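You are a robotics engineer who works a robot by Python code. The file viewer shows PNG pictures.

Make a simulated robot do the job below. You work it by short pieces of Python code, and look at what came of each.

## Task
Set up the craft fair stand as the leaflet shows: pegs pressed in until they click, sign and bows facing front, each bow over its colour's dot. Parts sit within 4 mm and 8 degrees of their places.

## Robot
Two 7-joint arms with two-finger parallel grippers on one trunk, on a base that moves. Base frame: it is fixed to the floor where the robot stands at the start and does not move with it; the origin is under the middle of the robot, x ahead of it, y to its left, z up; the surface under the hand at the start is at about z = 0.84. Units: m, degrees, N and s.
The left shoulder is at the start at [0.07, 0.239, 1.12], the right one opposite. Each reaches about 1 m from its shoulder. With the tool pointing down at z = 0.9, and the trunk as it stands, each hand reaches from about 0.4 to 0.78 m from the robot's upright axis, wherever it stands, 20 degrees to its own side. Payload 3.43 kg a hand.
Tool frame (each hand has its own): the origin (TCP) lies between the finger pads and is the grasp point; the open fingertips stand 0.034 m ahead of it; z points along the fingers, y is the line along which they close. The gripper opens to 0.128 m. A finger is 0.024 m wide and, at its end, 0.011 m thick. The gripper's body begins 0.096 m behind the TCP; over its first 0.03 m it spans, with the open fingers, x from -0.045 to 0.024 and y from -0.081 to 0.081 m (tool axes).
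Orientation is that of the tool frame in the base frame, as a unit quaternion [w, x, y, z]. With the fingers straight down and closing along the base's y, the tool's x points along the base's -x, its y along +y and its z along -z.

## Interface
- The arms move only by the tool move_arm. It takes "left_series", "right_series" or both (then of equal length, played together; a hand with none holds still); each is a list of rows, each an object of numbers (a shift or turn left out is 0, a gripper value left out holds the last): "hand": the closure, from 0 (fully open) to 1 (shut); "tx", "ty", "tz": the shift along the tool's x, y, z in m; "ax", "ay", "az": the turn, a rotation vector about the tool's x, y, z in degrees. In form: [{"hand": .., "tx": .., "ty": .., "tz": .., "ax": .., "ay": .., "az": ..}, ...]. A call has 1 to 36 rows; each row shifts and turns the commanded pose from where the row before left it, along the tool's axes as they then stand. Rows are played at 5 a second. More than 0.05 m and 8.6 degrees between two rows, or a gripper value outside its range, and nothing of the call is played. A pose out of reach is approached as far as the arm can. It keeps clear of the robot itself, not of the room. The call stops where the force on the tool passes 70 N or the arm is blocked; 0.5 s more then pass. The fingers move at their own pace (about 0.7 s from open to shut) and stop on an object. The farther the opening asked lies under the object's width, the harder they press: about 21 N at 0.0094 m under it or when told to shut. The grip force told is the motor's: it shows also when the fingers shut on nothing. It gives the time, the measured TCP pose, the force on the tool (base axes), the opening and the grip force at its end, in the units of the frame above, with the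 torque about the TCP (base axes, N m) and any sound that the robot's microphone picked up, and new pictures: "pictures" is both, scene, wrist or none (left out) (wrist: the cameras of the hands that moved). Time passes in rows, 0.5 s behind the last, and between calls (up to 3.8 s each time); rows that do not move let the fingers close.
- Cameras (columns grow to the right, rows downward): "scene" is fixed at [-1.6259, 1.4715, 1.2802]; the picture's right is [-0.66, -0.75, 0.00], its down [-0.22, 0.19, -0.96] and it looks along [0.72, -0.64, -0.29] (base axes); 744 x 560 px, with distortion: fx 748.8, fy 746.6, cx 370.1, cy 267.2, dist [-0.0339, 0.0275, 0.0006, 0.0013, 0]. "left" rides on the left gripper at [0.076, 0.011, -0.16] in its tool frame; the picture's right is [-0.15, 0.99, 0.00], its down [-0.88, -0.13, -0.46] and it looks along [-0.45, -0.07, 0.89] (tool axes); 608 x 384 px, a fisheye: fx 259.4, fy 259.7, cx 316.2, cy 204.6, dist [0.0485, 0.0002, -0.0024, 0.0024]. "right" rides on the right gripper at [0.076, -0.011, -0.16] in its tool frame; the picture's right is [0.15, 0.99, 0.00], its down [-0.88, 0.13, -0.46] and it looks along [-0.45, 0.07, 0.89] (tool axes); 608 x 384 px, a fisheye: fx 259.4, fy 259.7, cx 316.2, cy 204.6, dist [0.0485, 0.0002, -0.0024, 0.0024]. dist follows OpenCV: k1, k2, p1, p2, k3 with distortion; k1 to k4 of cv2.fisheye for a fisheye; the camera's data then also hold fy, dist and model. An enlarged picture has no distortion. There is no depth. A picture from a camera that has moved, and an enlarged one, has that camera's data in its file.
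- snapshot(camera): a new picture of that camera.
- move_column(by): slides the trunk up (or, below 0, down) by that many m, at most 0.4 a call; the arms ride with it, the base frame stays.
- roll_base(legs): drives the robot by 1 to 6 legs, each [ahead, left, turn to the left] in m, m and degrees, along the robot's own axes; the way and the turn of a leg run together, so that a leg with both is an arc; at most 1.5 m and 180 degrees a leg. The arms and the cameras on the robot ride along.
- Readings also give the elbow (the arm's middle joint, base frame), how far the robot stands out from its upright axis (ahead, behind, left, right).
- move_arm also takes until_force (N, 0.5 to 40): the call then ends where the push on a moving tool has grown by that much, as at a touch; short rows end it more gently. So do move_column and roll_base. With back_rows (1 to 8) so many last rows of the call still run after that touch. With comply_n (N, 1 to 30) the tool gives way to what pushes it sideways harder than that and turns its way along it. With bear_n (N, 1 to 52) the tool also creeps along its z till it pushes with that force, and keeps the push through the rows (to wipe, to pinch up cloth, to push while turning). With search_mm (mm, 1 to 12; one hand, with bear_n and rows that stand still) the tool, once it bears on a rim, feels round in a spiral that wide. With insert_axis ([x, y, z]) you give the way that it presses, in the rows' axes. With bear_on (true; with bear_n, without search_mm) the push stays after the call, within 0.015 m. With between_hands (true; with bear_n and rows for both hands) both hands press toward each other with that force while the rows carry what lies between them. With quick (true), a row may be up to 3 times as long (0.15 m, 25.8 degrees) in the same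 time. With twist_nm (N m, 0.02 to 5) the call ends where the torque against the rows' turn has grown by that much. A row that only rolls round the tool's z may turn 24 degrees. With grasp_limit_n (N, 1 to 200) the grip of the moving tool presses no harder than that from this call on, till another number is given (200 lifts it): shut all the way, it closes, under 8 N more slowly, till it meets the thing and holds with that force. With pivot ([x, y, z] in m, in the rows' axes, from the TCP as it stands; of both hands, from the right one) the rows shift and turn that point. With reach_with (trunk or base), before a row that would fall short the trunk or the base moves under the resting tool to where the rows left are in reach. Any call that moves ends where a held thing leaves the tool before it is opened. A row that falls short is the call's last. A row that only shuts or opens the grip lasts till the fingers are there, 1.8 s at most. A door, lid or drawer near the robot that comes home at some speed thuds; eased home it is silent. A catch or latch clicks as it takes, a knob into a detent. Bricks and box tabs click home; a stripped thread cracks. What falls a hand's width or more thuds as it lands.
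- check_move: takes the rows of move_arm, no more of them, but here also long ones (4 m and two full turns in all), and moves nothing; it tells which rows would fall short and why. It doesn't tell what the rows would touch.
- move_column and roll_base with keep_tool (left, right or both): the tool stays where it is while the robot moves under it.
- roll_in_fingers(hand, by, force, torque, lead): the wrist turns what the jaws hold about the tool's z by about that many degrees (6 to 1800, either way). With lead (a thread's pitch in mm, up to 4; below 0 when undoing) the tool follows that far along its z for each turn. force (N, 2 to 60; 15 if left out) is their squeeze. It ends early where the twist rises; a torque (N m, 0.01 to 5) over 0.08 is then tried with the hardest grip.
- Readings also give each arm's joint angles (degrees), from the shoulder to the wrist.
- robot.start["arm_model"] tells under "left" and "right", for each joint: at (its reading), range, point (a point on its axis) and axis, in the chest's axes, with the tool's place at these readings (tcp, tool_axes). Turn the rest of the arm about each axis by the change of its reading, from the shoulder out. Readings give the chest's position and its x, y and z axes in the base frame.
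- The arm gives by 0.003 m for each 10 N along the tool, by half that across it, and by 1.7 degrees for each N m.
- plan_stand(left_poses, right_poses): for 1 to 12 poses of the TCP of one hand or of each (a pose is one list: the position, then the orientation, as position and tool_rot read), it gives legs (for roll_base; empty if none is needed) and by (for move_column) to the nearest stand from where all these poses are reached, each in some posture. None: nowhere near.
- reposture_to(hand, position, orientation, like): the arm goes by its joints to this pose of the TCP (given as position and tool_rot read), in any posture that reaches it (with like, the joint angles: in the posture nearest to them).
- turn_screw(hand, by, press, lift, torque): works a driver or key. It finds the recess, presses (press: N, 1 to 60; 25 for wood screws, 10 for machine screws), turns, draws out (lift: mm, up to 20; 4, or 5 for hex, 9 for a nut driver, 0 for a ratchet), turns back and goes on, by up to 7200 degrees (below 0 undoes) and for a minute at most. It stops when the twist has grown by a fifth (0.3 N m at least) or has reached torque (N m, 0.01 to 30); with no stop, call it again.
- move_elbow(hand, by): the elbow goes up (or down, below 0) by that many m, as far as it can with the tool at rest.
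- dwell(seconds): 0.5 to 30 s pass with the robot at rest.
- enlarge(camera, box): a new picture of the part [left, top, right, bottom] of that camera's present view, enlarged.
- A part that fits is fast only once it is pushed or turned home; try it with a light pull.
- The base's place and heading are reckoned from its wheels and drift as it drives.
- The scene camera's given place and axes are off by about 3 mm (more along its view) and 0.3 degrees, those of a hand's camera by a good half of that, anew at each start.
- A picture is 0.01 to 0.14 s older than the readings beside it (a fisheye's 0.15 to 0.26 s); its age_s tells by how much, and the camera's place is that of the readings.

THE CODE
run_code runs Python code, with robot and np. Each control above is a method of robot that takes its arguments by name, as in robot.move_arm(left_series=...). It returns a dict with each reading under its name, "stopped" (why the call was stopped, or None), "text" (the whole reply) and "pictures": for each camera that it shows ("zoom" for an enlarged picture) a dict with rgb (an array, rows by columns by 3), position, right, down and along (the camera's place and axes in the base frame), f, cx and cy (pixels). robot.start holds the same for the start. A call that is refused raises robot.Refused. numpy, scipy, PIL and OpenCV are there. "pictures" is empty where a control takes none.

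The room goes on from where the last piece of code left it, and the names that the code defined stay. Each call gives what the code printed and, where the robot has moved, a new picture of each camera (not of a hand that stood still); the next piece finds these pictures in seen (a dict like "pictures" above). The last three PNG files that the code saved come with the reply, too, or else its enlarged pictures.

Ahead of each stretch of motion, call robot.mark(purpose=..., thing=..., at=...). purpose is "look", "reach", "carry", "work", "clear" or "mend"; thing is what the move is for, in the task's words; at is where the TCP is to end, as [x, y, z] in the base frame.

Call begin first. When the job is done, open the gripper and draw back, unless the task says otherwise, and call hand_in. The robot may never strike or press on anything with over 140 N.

Request:
begin()

```text
The code runs in /workdir/runs/start0.
time: 0.0
left_position: [0.4126, 0.4551, 1.1187]
left_tool_rot: [0.0, -0.001, 1.0, -0.001]
left_contact_force: [0.3, 0.1, -0.2]
left_moment: [0.02, 0.0, -0.01]
left_width: 0.128
left_finger_force: 0.0
left_joint angles: [-2.5, 118.2, 20.3, 116.5, 122.6, -91.4, 32.8]
left_elbow: [0.1094, 0.6118, 1.3295]
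right_position: [0.4361, 0.0798, 1.0896]
right_tool_rot: [0.0, 0.0, 1.0, 0.0]
right_contact_force: [0.1, 0.4, 0.5]
right_moment: [0.01, -0.02, -0.02]
right_width: 0.1278
right_finger_force: 0.0
right_joint angles: [100.1, 3.1, -67.2, 104.8, -73.6, 109.4, -73.5]
right_elbow: [0.4902, -0.233, 1.2064]
trunk travel left (down, up): [-0.6, 0.34]
robot x, y, heading: [0.0014, -0.0025, -0.1]
stands out: [0.567, 0.299, 0.702, 0.31]
chest position: [0.0037, 0.0012, 1.1201]
chest axes: [[1.0, 0.0, -0.0032], [0.0, 1.0, -0.002], [0.0032, 0.002, 1.0]]
at 0 s; pictures: scene, right, left
```

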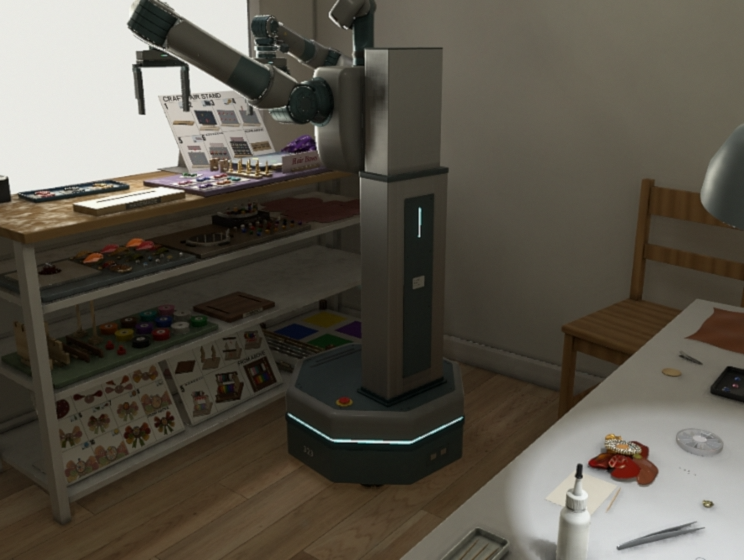

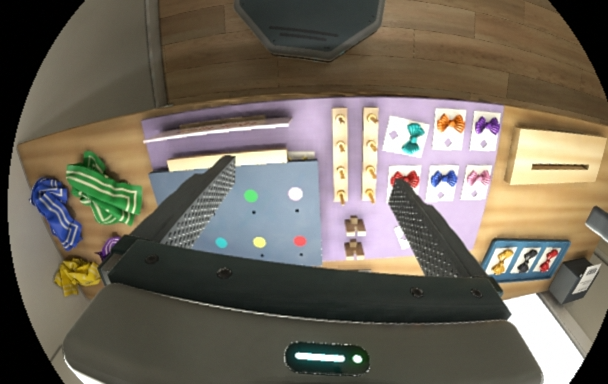

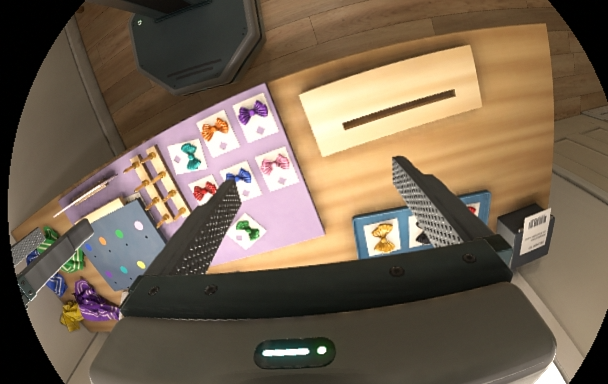

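```python
from PIL import Image
import cv2, json
print(robot.start.keys())
for c in ['scene','left','right']:
    p=robot.start['pictures'][c]
    print(c,{k:v for k,v in p.items() if k!='rgb'})
r=robot.enlarge(camera='scene',box=[150,80,290,185])
Image.fromarray(r['pictures']['zoom']['rgb']).save('a.png')
print({k:v for k,v in r['pictures']['zoom'].items() if k!='rgb'}, r['pictures']['zoom']['rgb'].shape)
r=robot.enlarge(camera='scene',box=[130,110,330,220])
Image.fromarray(r['pictures']['zoom']['rgb']).save('b.png')
r=robot.enlarge(camera='right',box=[130,90,340,280])
Image.fromarray(r['pictures']['zoom']['rgb']).save('c.png')
print(robot.start['arm_model'])
```

```text
dict_keys(['stopped', 'text', 'time', 'left_position', 'left_tool_rot', 'left_contact_force', 'left_moment', 'left_width', 'left_finger_force', 'left_joint angles', 'left_elbow', 'right_position', 'right_tool_rot', 'right_contact_force', 'right_moment', 'right_width', 'right_finger_force', 'right_joint angles', 'right_elbow', 'trunk travel left (down, up)', 'robot x, y, heading', 'stands out', 'chest position', 'chest axes', 'pictures', 'arm_model'])
scene {'position': array([-1.6259,  1.4715,  1.2802]), 'right': array([-0.6638, -0.7479,  0.    ]), 'down': array([-0.2151,  0.1909, -0.9577]), 'along': array([ 0.7163, -0.6357, -0.2876]), 'f': 748.8, 'cx': 370.1, 'cy': 267.2, 'fy': 746.6, 'dist': array([-0.0339,  0.0275,  0.0006,  0.0013,  0.    ]), 'model': 'radial', 'age_s': 0.089}
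left {'position': array([0.3356, 0.4681, 1.2791]), 'right': array([ 1.451e-01,  9.894e-01, -8.000e-04]), 'down': array([ 0.8811, -0.1289,  0.455 ]), 'along': array([ 0.4502, -0.0667, -0.8904]), 'f': 259.4, 'cx': 316.2, 'cy': 204.6, 'fy': 259.7, 'dist': array([ 0.0485,  0.0002, -0.0024,  0.0024]), 'model': 'fisheye', 'age_s': 0.252}
right {'position': array([0.3595, 0.0688, 1.2496]), 'right': array([-1.466e-01,  9.892e-01, -3.000e-04]), 'down': array([0.8807, 0.1307, 0.4553]), 'along': array([ 0.4504,  0.0665, -0.8903]), 'f': 259.4, 'cx': 316.2, 'cy': 204.6, 'fy': 259.7, 'dist': array([ 0.0485,  0.0002, -0.0024,  0.0024]), 'model': 'fisheye', 'age_s': 0.246}
{'position': array([-1.6259,  1.4715,  1.2802]), 'right': array([-0.6638, -0.7479,  0.    ]), 'down': array([-0.2151,  0.1909, -0.9577]), 'along': array([ 0.7163, -0.6357, -0.2876]), 'f': 3945.8, 'cx': 1166.8, 'cy': 997.2, 'age_s': 0.089} (564, 744, 3)
{'left': {'at': [-2.47, 118.17, 20.3, 116.54, 122.6, -91.43, 32.8], 'range': [[-66.0, 170.0], [-23.0, 147.0], [-147.0, 147.0], [2.0, 144.0], [-164.0, 164.0], [-115.0, 115.0], [-172.0, 172.0]], 'point': [[0.0664, 0.161, 0.0009], [0.0664, 0.2372, 0.0011], [0.0688, 0.3503, 0.0619], [0.1055, 0.609, 0.2127], [0.2104, 0.5741, 0.2334], [0.4029, 0.4504, 0.2399], [0.4032, 0.4506, 0.1849]], 'axis': [[0.0, -1.0, -0.002], [0.9992, 0.0001, -0.0398], [-0.0188, -0.8806, -0.4735], [0.3138, 0.4445, -0.839], [-0.8408, 0.5405, -0.0281], [-0.5406, -0.8413, -0.0058], [-0.0058, -0.0031, 1.0]], 'slides': [False, False, False, False, False, False, False], 'tcp': [0.4043, 0.4511, 0.0039], 'tool_axes': [[-1.0, -0.0013, -0.0058], [-0.0013, 1.0, 0.0031], [0.0058, 0.0031, -1.0]]}, 'right': {'at': [100.13, 3.1, -67.19, 104.76, -73.57, 109.42, -73.46], 'range': [[-66.0, 170.0], [-23.0, 147.0], [-147.0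, 147.0], [2.0, 144.0], [-164.0, 164.0], [-115.0, 115.0], [-172.0, 172.0]], 'point': [[0.0664, -0.1656, 0.0002], [0.0664, -0.2417, 0.0001], [0.1927, -0.2487, 0.023], [0.4866, -0.235, 0.0894], [0.4884, -0.1318, 0.1343], [0.4266, 0.0749, 0.2107], [0.4269, 0.0751, 0.1557]], 'axis': [[0.0, -1.0, -0.002], [0.179, 0.002, -0.9838], [0.9824, -0.0544, 0.1786], [-0.1856, -0.3889, 0.9024], [-0.27, 0.9032, 0.3337], [-0.9587, -0.2843, -0.0063], [0.0057, 0.0031, -1.0]], 'slides': [False, False, False, False, False, False, False], 'tcp': [0.4279, 0.0757, -0.0253], 'tool_axes': [[-1.0, 0.0005, -0.0057], [0.0005, 1.0, 0.0031], [0.0057, 0.0031, -1.0]]}}
at 0 s; pictures: a.png, b.png, c.png
```

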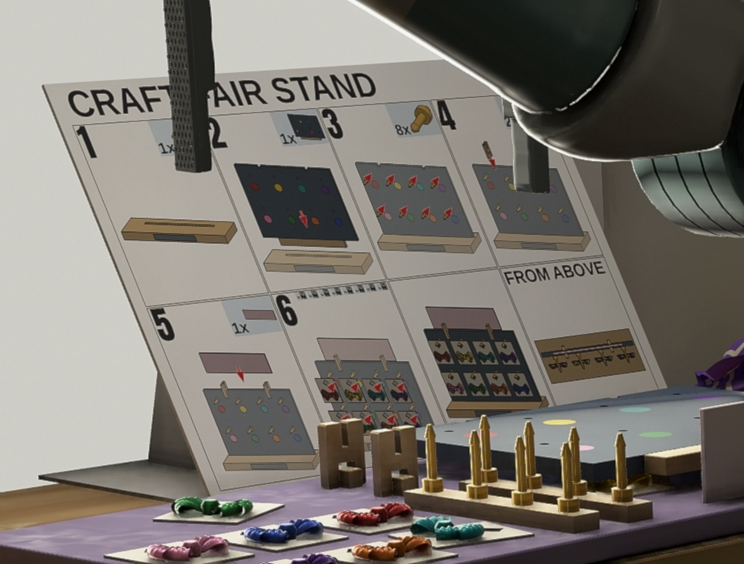

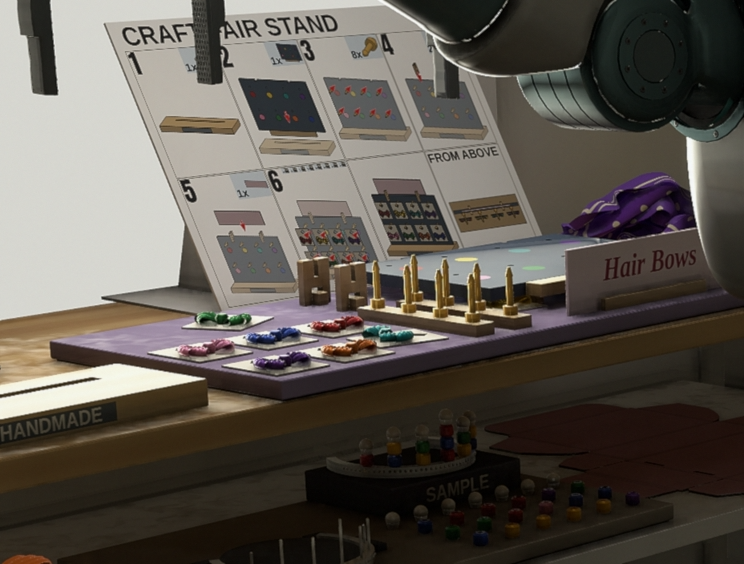

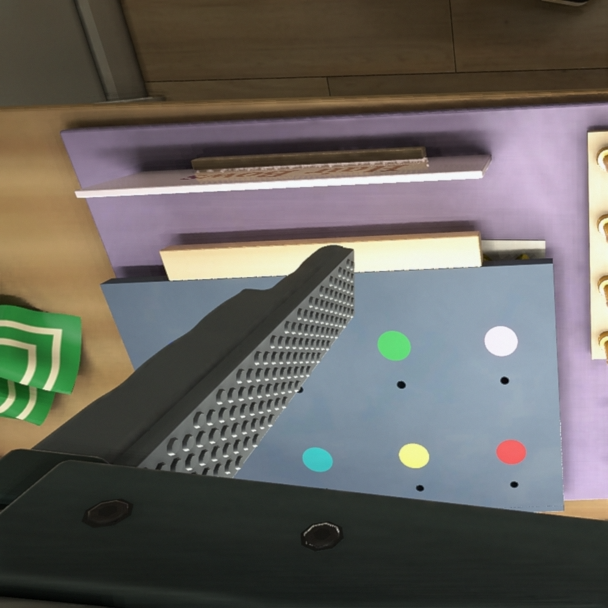

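```python
def zoom(cam,box,name=None):
    r=robot.enlarge(camera=cam,box=box)
    z=r['pictures']['zoom']
    if name: Image.fromarray(z['rgb']).save(name)
    return z
zoom('scene',[185,92,270,135],'a.png')
zoom('scene',[205,125,285,170],'b.png')
zoom('scene',[172,125,242,178],'c.png')
```

```text
at 0 s; pictures: a.png, b.png, c.png
```

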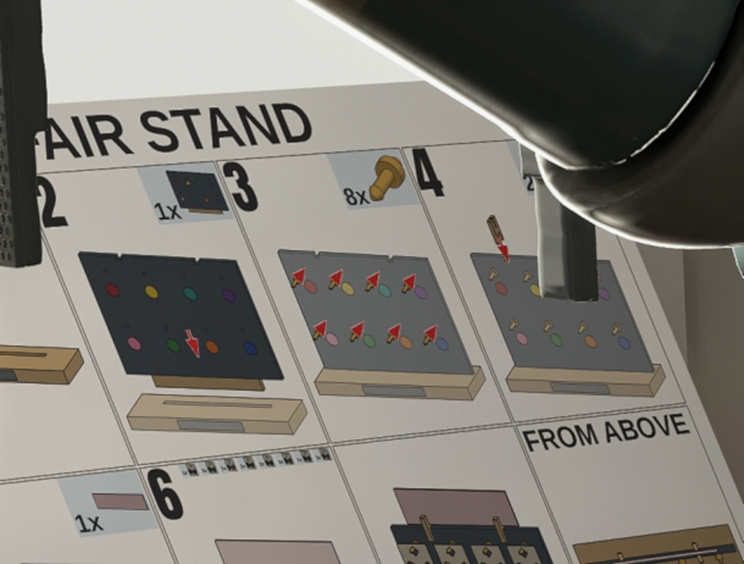

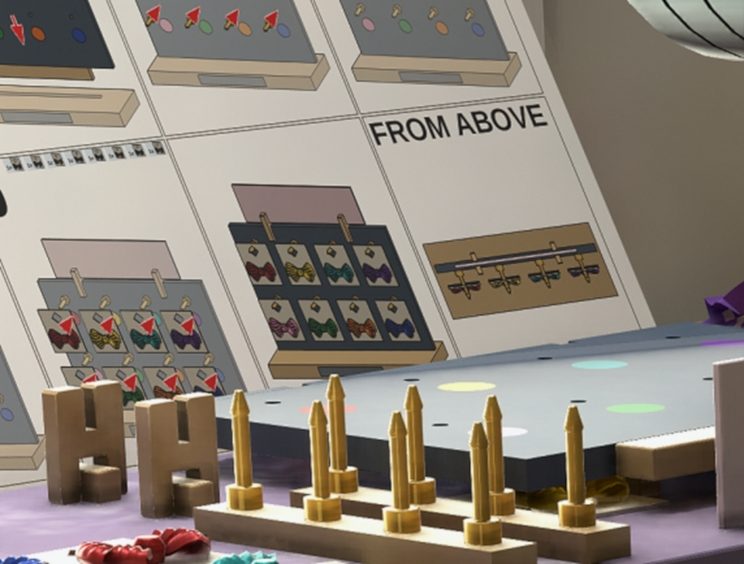

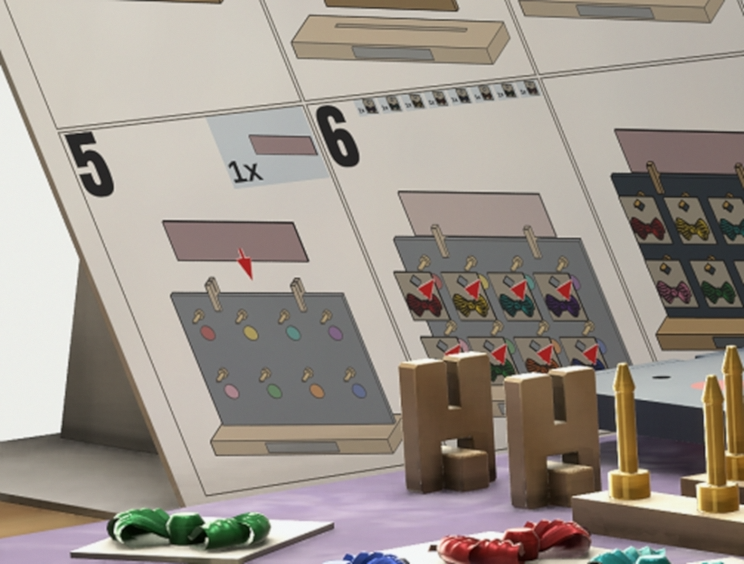

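```python
zoom('right',[310,95,410,275],'a.png')
zoom('right',[370,95,510,265],'b.png')
zoom('left',[290,30,500,170],'c.png')
```

```text
at 0 s; pictures: a.png, b.png, c.png
```

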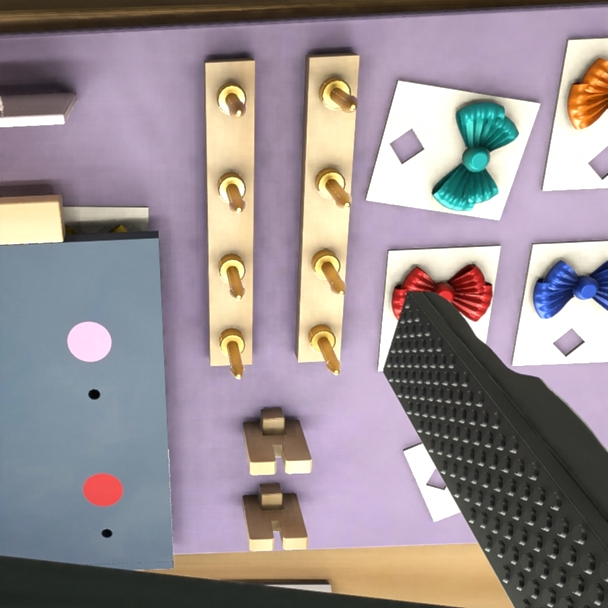

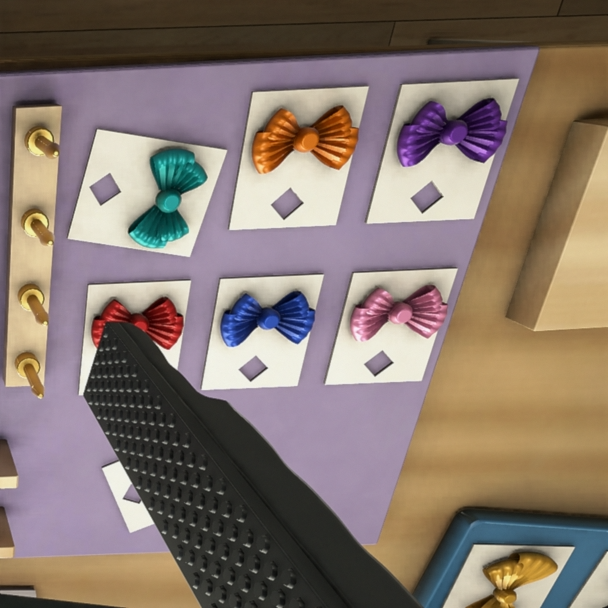

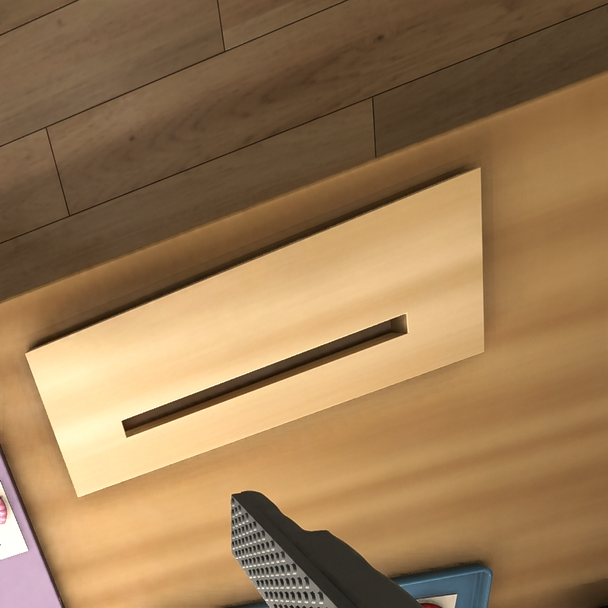

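```python
from scipy.spatial.transform import Rotation as Rot
from scipy.optimize import least_squares
from PIL import ImageDraw
np.set_printoptions(precision=4,suppress=True,linewidth=150)
def camR(p):
    M=np.array([p['right'],p['down'],p['along']],float)
    u,s,vt=np.linalg.svd(M); return u@vt
def proj(p,X):
    X=np.atleast_2d(np.array(X,float)); Y=(X-p['position'])@camR(p).T
    fx=p['f']; fy=p.get('fy',fx); m=p.get('model')
    if m=='fisheye':
        r=np.hypot(Y[:,0],Y[:,1])+1e-12; th=np.arctan2(r,Y[:,2]); k=p['dist']
        td=th*(1+k[0]*th**2+k[1]*th**4+k[2]*th**6+k[3]*th**8)
        x=Y[:,0]/r*td; y=Y[:,1]/r*td
    else:
        x=Y[:,0]/Y[:,2]; y=Y[:,1]/Y[:,2]
        if m=='radial':
            k1,k2,p1,p2,k3=p['dist']; r2=x*x+y*y; c=1+k1*r2+k2*r2**2+k3*r2**3
            x,y=x*c+2*p1*x*y+p2*(r2+2*x*x), y*c+p1*(r2+2*y*y)+2*p2*x*y
    return np.c_[fx*x+p['cx'],fy*y+p['cy']]
def ray(p,uv):
    fx=p['f']; fy=p.get('fy',fx); m=p.get('model')
    x=(uv[0]-p['cx'])/fx; y=(uv[1]-p['cy'])/fy
    if m=='fisheye':
        td=np.hypot(x,y)+1e-12; th=td; k=p['dist']
        for i in range(30): th=td/(1+k[0]*th**2+k[1]*th**4+k[2]*th**6+k[3]*th**8)
        d=np.array([x/td*np.sin(th),y/td*np.sin(th),np.cos(th)])
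    elif m=='radial':
        K=np.array([[fx,0,p['cx']],[0,fy,p['cy']],[0,0,1.]])
        q=cv2.undistortPoints(np.array([[uv]],float),K,np.array(p['dist']))[0,0]; d=np.array([q[0],q[1],1])
    else: d=np.array([x,y,1.])
    d=camR(p).T@d; return d/np.linalg.norm(d)
def onplane(p,uv,val,axis=2):
    d=ray(p,uv); o=np.array(p['position']); return o+d*(val-o[axis])/d[axis]
def tri(*obs):
    A=np.zeros((3,3)); b=np.zeros(3)
    for p,uv in obs:
        d=ray(p,uv); o=np.array(p['position']); w=1/max(1e-3,1) ; M=np.eye(3)-np.outer(d,d); A+=M; b+=M@o
    X=np.linalg.solve(A,b)
    res=[np.linalg.norm(np.cross(X-p['position'],ray(p,uv))) for p,uv in obs]
    return X,np.array(res)
def rect(p,o,eu,ev,w,h,res):
    W=int(w/res);H=int(h/res)
    u,v=np.meshgrid(np.arange(W)*res,np.arange(H)*res)
    X=np.array(o)+u.reshape(-1,1)*np.array(eu)+v.reshape(-1,1)*np.array(ev)
    q=proj(p,X).astype(np.float32)
    return cv2.remap(np.ascontiguousarray(p['rgb']),q[:,0].reshape(H,W),q[:,1].reshape(H,W),cv2.INTER_CUBIC)
def topview(p,z,x0,x1,y0,y1,res=0.0005,grid=0.02,name=None):
    # columns: +y to the right ; rows: +x down
    im=Image.fromarray(rect(p,[x0,y0,z],[0,1,0],[1,0,0],y1-y0,x1-x0,res)); d=ImageDraw.Draw(im,'RGBA')
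    if grid:
        for x in np.arange(np.ceil(x0/grid)*grid,x1,grid):
            d.line([(0,(x-x0)/res),(im.width,(x-x0)/res)],fill=(255,0,0,60)); d.text((0,(x-x0)/res),'%.3f'%x,fill=(255,0,0,255))
        for y in np.arange(np.ceil(y0/grid)*grid,y1,grid):
            d.line([((y-y0)/res,0),((y-y0)/res,im.height)],fill=(255,0,0,60)); d.text(((y-y0)/res,0),'%.2f'%y,fill=(255,0,0,255))
    if name: im.save(name)
    return im
S0=robot.start['pictures']
topview(S0['right'],0.85,0.36,0.76,-0.3,0.45,res=0.0006,grid=0.05,name='a.png')
topview(S0['left'],0.85,0.36,0.76,0.0,0.75,res=0.0006,grid=0.05,name='b.png')
zoom('scene',[0,160,190,250],'c.png');
```

```text
at 0 s; pictures: a.png, b.png, c.png
```

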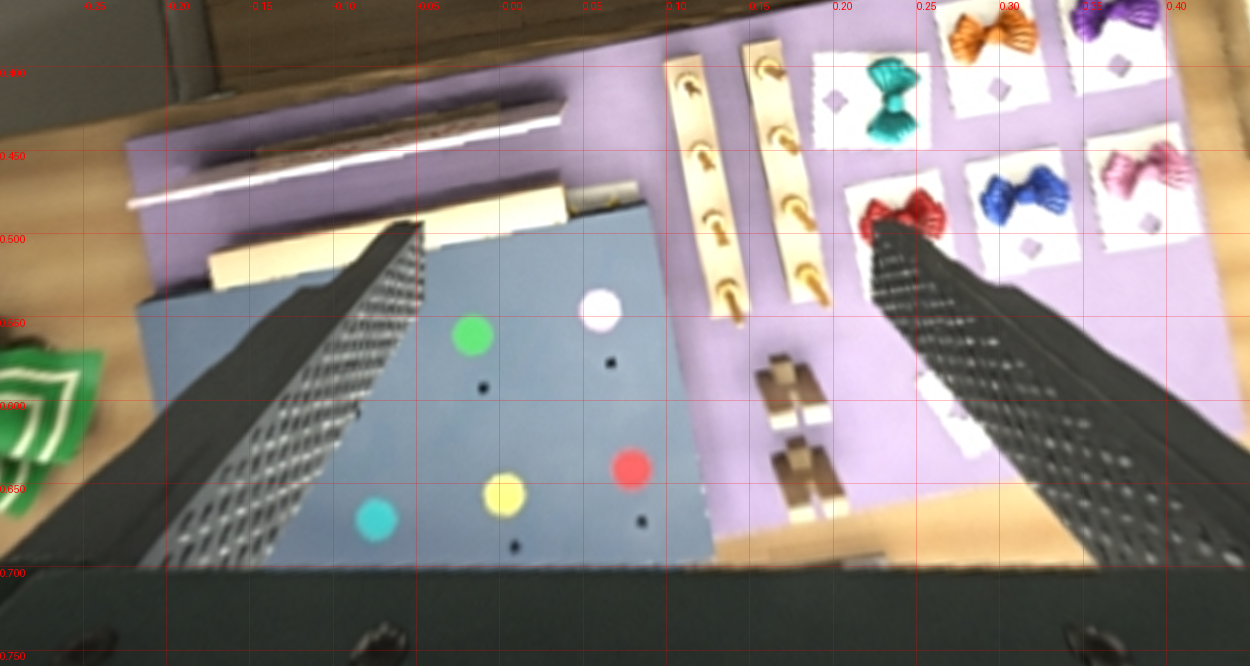

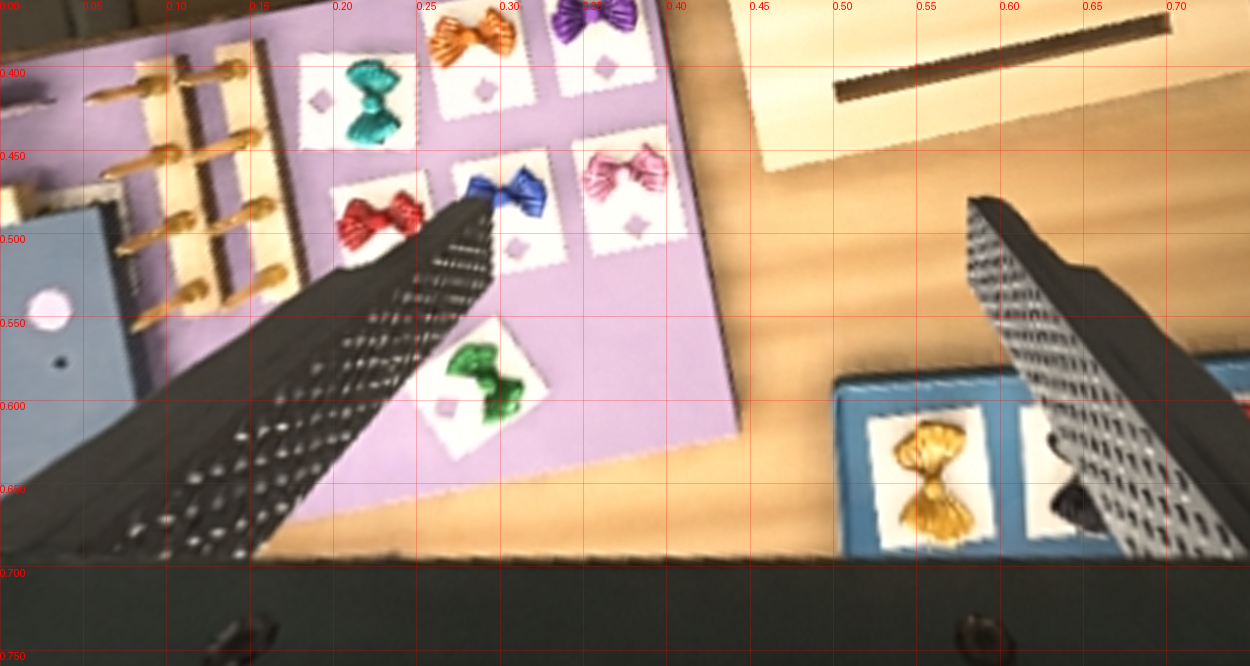

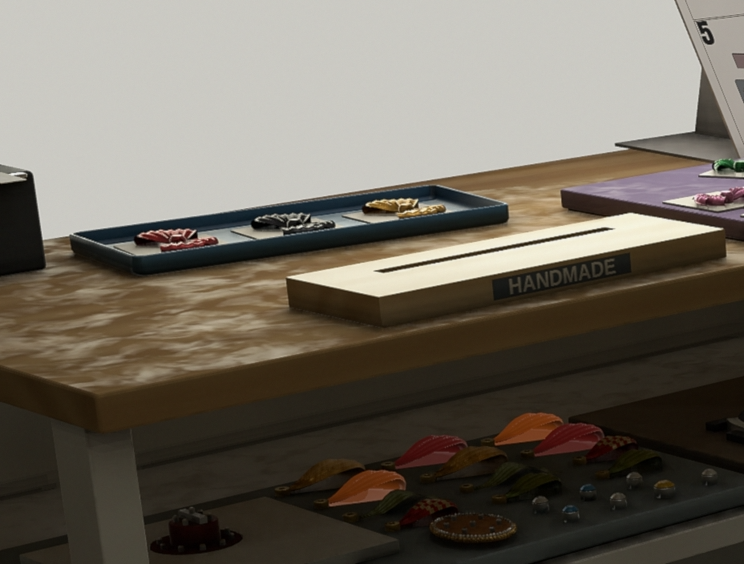

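```python
TH=np.radians(11.2)
U=np.array([np.cos(TH),np.sin(TH),0]);V=np.array([-np.sin(TH),np.cos(TH),0]);Z=np.array([0,0,1.])
TM=np.array([U,V,Z]).T
def T2B(p): return TM@np.array(p,float)
def B2T(p): return TM.T@np.array(p,float)
def snap(cam):
    return robot.snapshot(camera=cam)['pictures'][cam]
SZ={'scene':(744,560),'left':(608,384),'right':(608,384)}
def zoom_on(cam,pts,margin=4,p=None):
    p=p or snap(cam); q=proj(p,pts); W,H=SZ[cam]
    b=[max(0,q[:,0].min()-margin),max(0,q[:,1].min()-margin),min(W,q[:,0].max()+margin),min(H,q[:,1].max()+margin)]
    b=[int(np.floor(b[0])),int(np.floor(b[1])),int(np.ceil(b[2])),int(np.ceil(b[3]))]
    return zoom(cam,b)
def hires(cam,o,eu,ev,w,h,res,tile=0.12,p=None):
    p=p or snap(cam); o=np.array(o,float);eu=np.array(eu,float);ev=np.array(ev,float)
    W=int(w/res);H=int(h/res); out=np.zeros((H,W,3),np.uint8)
    nu=int(np.ceil(w/tile-1e-6));nv=int(np.ceil(h/tile-1e-6))
    for i in range(nu):
        for j in range(nv):
            c0,c1=W*i//nu,W*(i+1)//nu; r0,r1=H*j//nv,H*(j+1)//nv
            oo=o+eu*c0*res+ev*r0*res; ww=(c1-c0)*res; hh=(r1-r0)*res
            pts=[oo+eu*a*ww+ev*b*hh for a in (0,.5,1) for b in (0,.5,1)]
            try: z=zoom_on(cam,pts,p=p)
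            except Exception as e: print('skip',str(e)[:80]); continue
            t=rect(z,oo,eu,ev,ww+res*.5,hh+res*.5,res); out[r0:r1,c0:c1]=t[:r1-r0,:c1-c0]
    return out
def gridim(a,c0,r0,res,grid,cs=1,rs=1,name=None):
    # column coordinate = c0+cs*col*res ; row coordinate = r0+rs*row*res
    im=Image.fromarray(a); d=ImageDraw.Draw(im,'RGBA'); H,W=a.shape[:2]
    if grid:
        lo,hi=sorted([r0,r0+rs*H*res])
        for x in np.arange(np.ceil(lo/grid)*grid,hi,grid):
            y=(x-r0)*rs/res; d.line([(0,y),(W,y)],fill=(255,0,0,70)); d.text((0,y),'%.3f'%x,fill=(255,0,0,255))
        lo,hi=sorted([c0,c0+cs*W*res])
        for x in np.arange(np.ceil(lo/grid)*grid,hi,grid):
            y=(x-c0)*cs/res; d.line([(y,0),(y,H)],fill=(255,0,0,70)); d.text((y+2,0),'%.3f'%x,fill=(255,0,0,255))
    if name: im.save(name)
    return im
def ttop(cam,z,u0,u1,v0,v1,res=0.0003,grid=0.02,name=None,tile=0.15):
    a=hires(cam,T2B([u0,v0,z]),V,U,v1-v0,u1-u0,res,tile); gridim(a,v0,u0,res,grid,name=name); return a
ttop('right',0.859,0.40,0.72,-0.02,0.36,name='a.png')
ttop('left',0.859,0.40,0.72,-0.02,0.36,name='b.png')
ttop('left',0.865,0.40,0.60,0.32,0.70,name='c.png');
```

```text
at 0 s; pictures: a.png, b.png, c.png
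```

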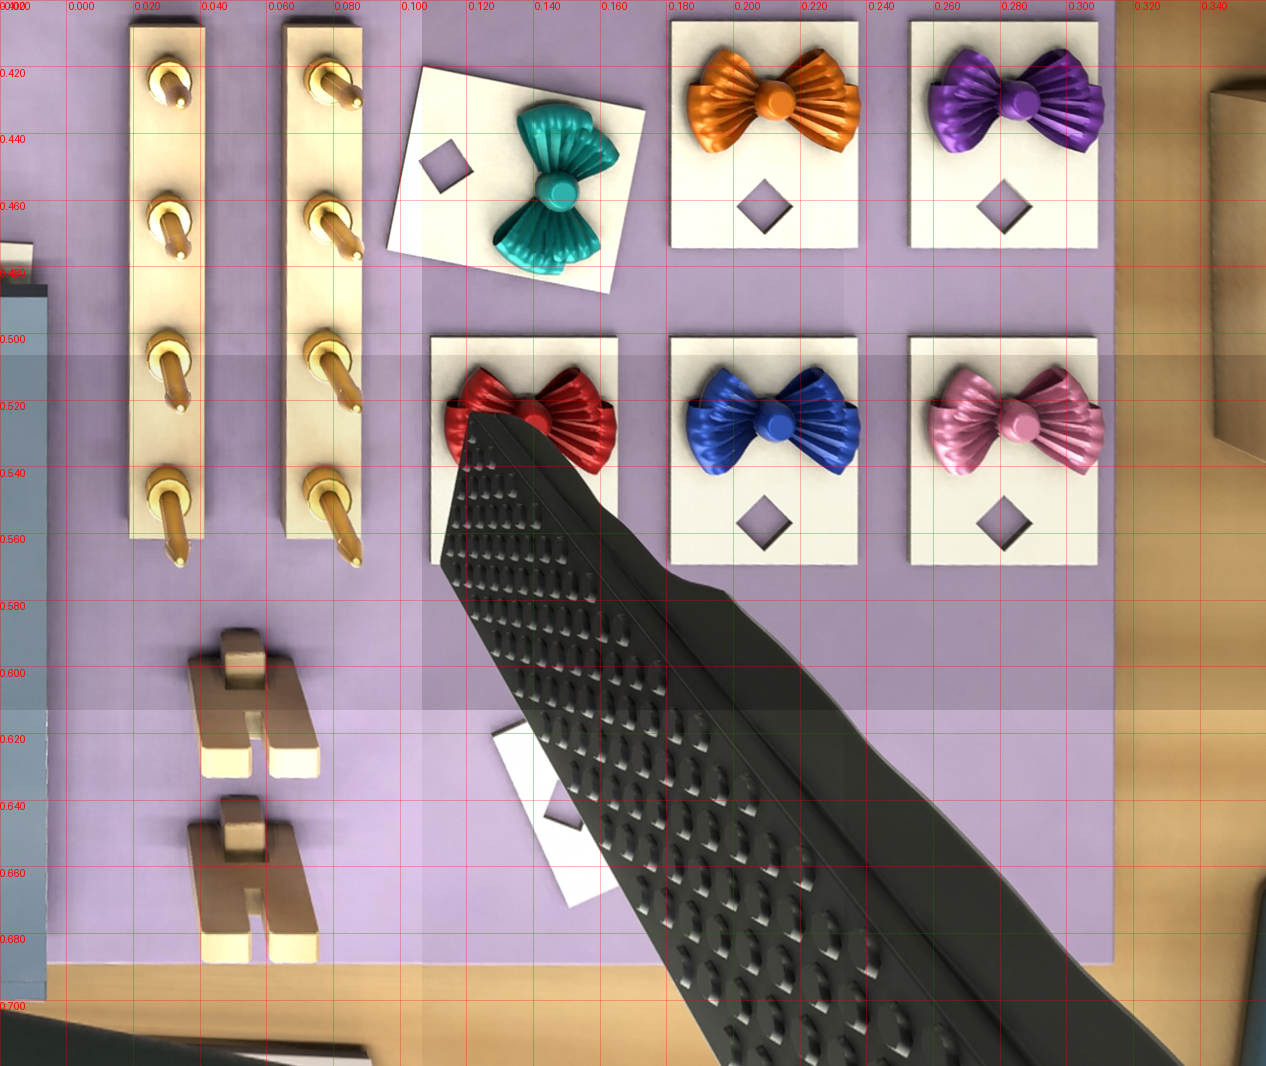

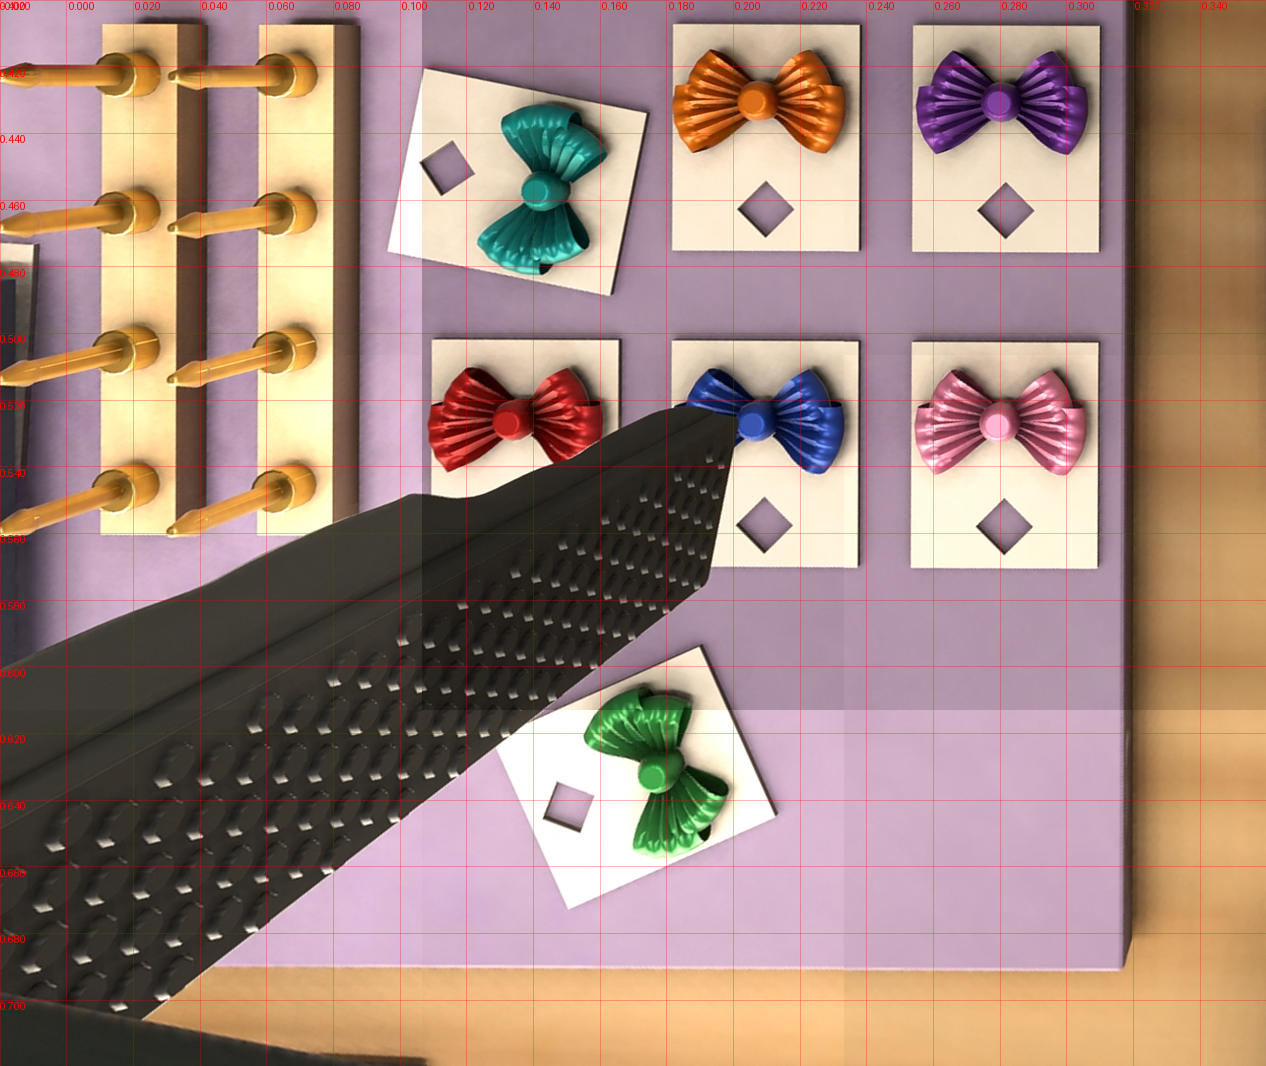

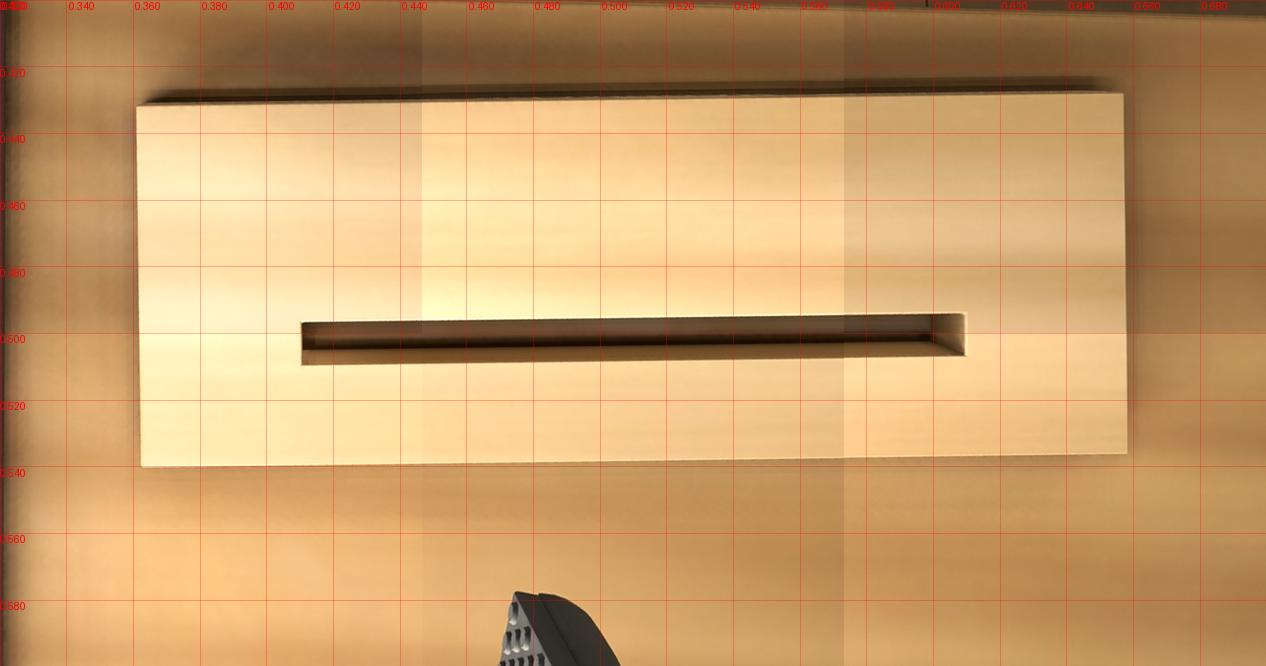

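```python
ttop('right',0.885,0.38,0.72,-0.36,0.02,name='a.png')
ttop('left',0.885,0.38,0.78,-0.36,0.02,name='b.png')
zs=zoom('scene',[200,150,324,190],'c.png');
```

```text
at 0 s; pictures: a.png, b.png, c.png
```

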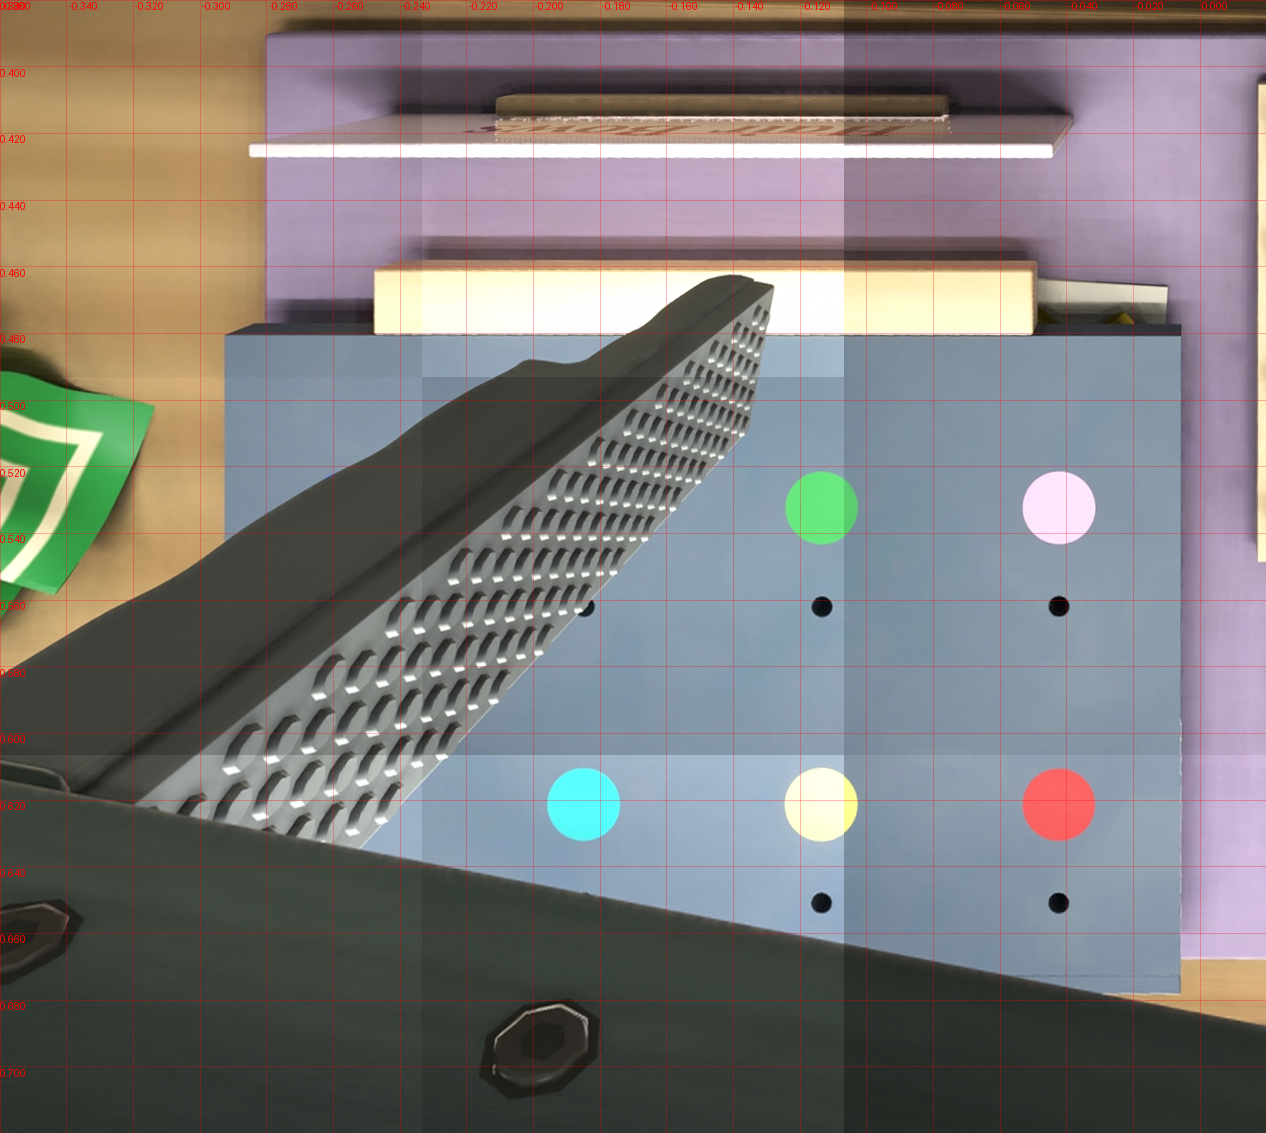

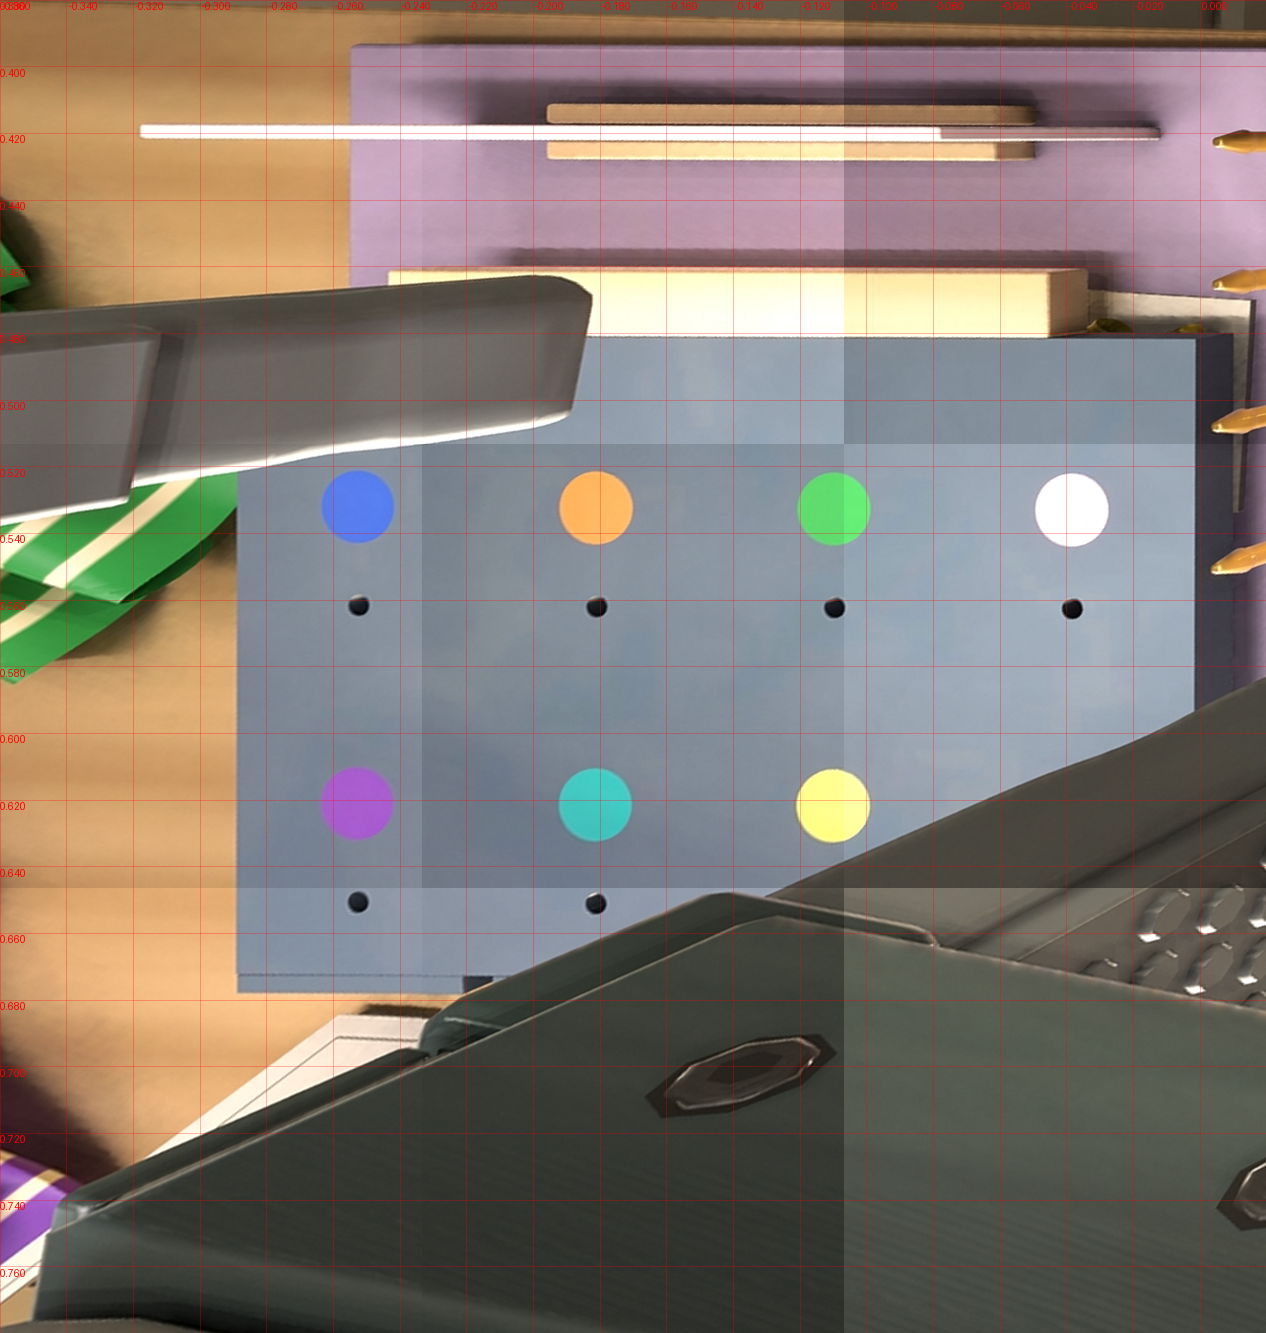

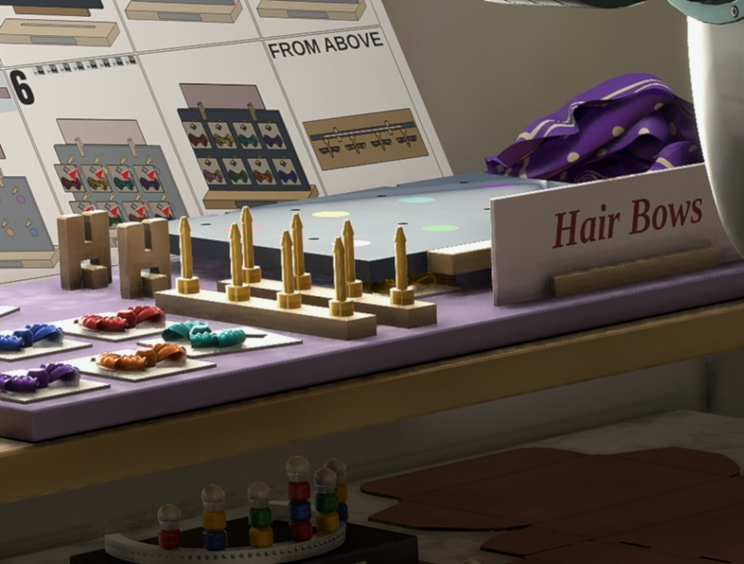

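```python
sc=snap('scene')
def side(cam,u,v0,v1,z0,z1,res=0.0003,grid=0.01,name=None,tile=0.15):
    # plane u=const, seen from the front: columns run toward -v
    a=hires(cam,T2B([u,v1,z1]),-V,-Z,v1-v0,z1-z0,res,tile); gridim(a,v1,z1,res,grid,cs=-1,rs=-1,name=name); return a
def sideu(cam,v,u0,u1,z0,z1,res=0.0003,grid=0.01,name=None,tile=0.15):
    # plane v=const, seen from the left: columns run toward -u
    a=hires(cam,T2B([u1,v,z1]),-U,-Z,u1-u0,z1-z0,res,tile); gridim(a,u1,z1,res,grid,cs=-1,rs=-1,name=name); return a
z=zoom('scene',[228,160,292,184]); a=z['rgb'].astype(float)/255; Image.fromarray((a**0.6*255).astype(np.uint8)).resize((a.shape[1]*2,a.shape[0]*2),Image.BICUBIC).save('a.png')
sideu('scene',0.076,0.38,0.70,0.83,0.93,res=0.00025,name='b.png')
side('scene',0.432,0.32,0.70,0.82,0.89,res=0.0003,name='c.png');
```

```text
at 0 s; pictures: a.png, b.png, c.png
```

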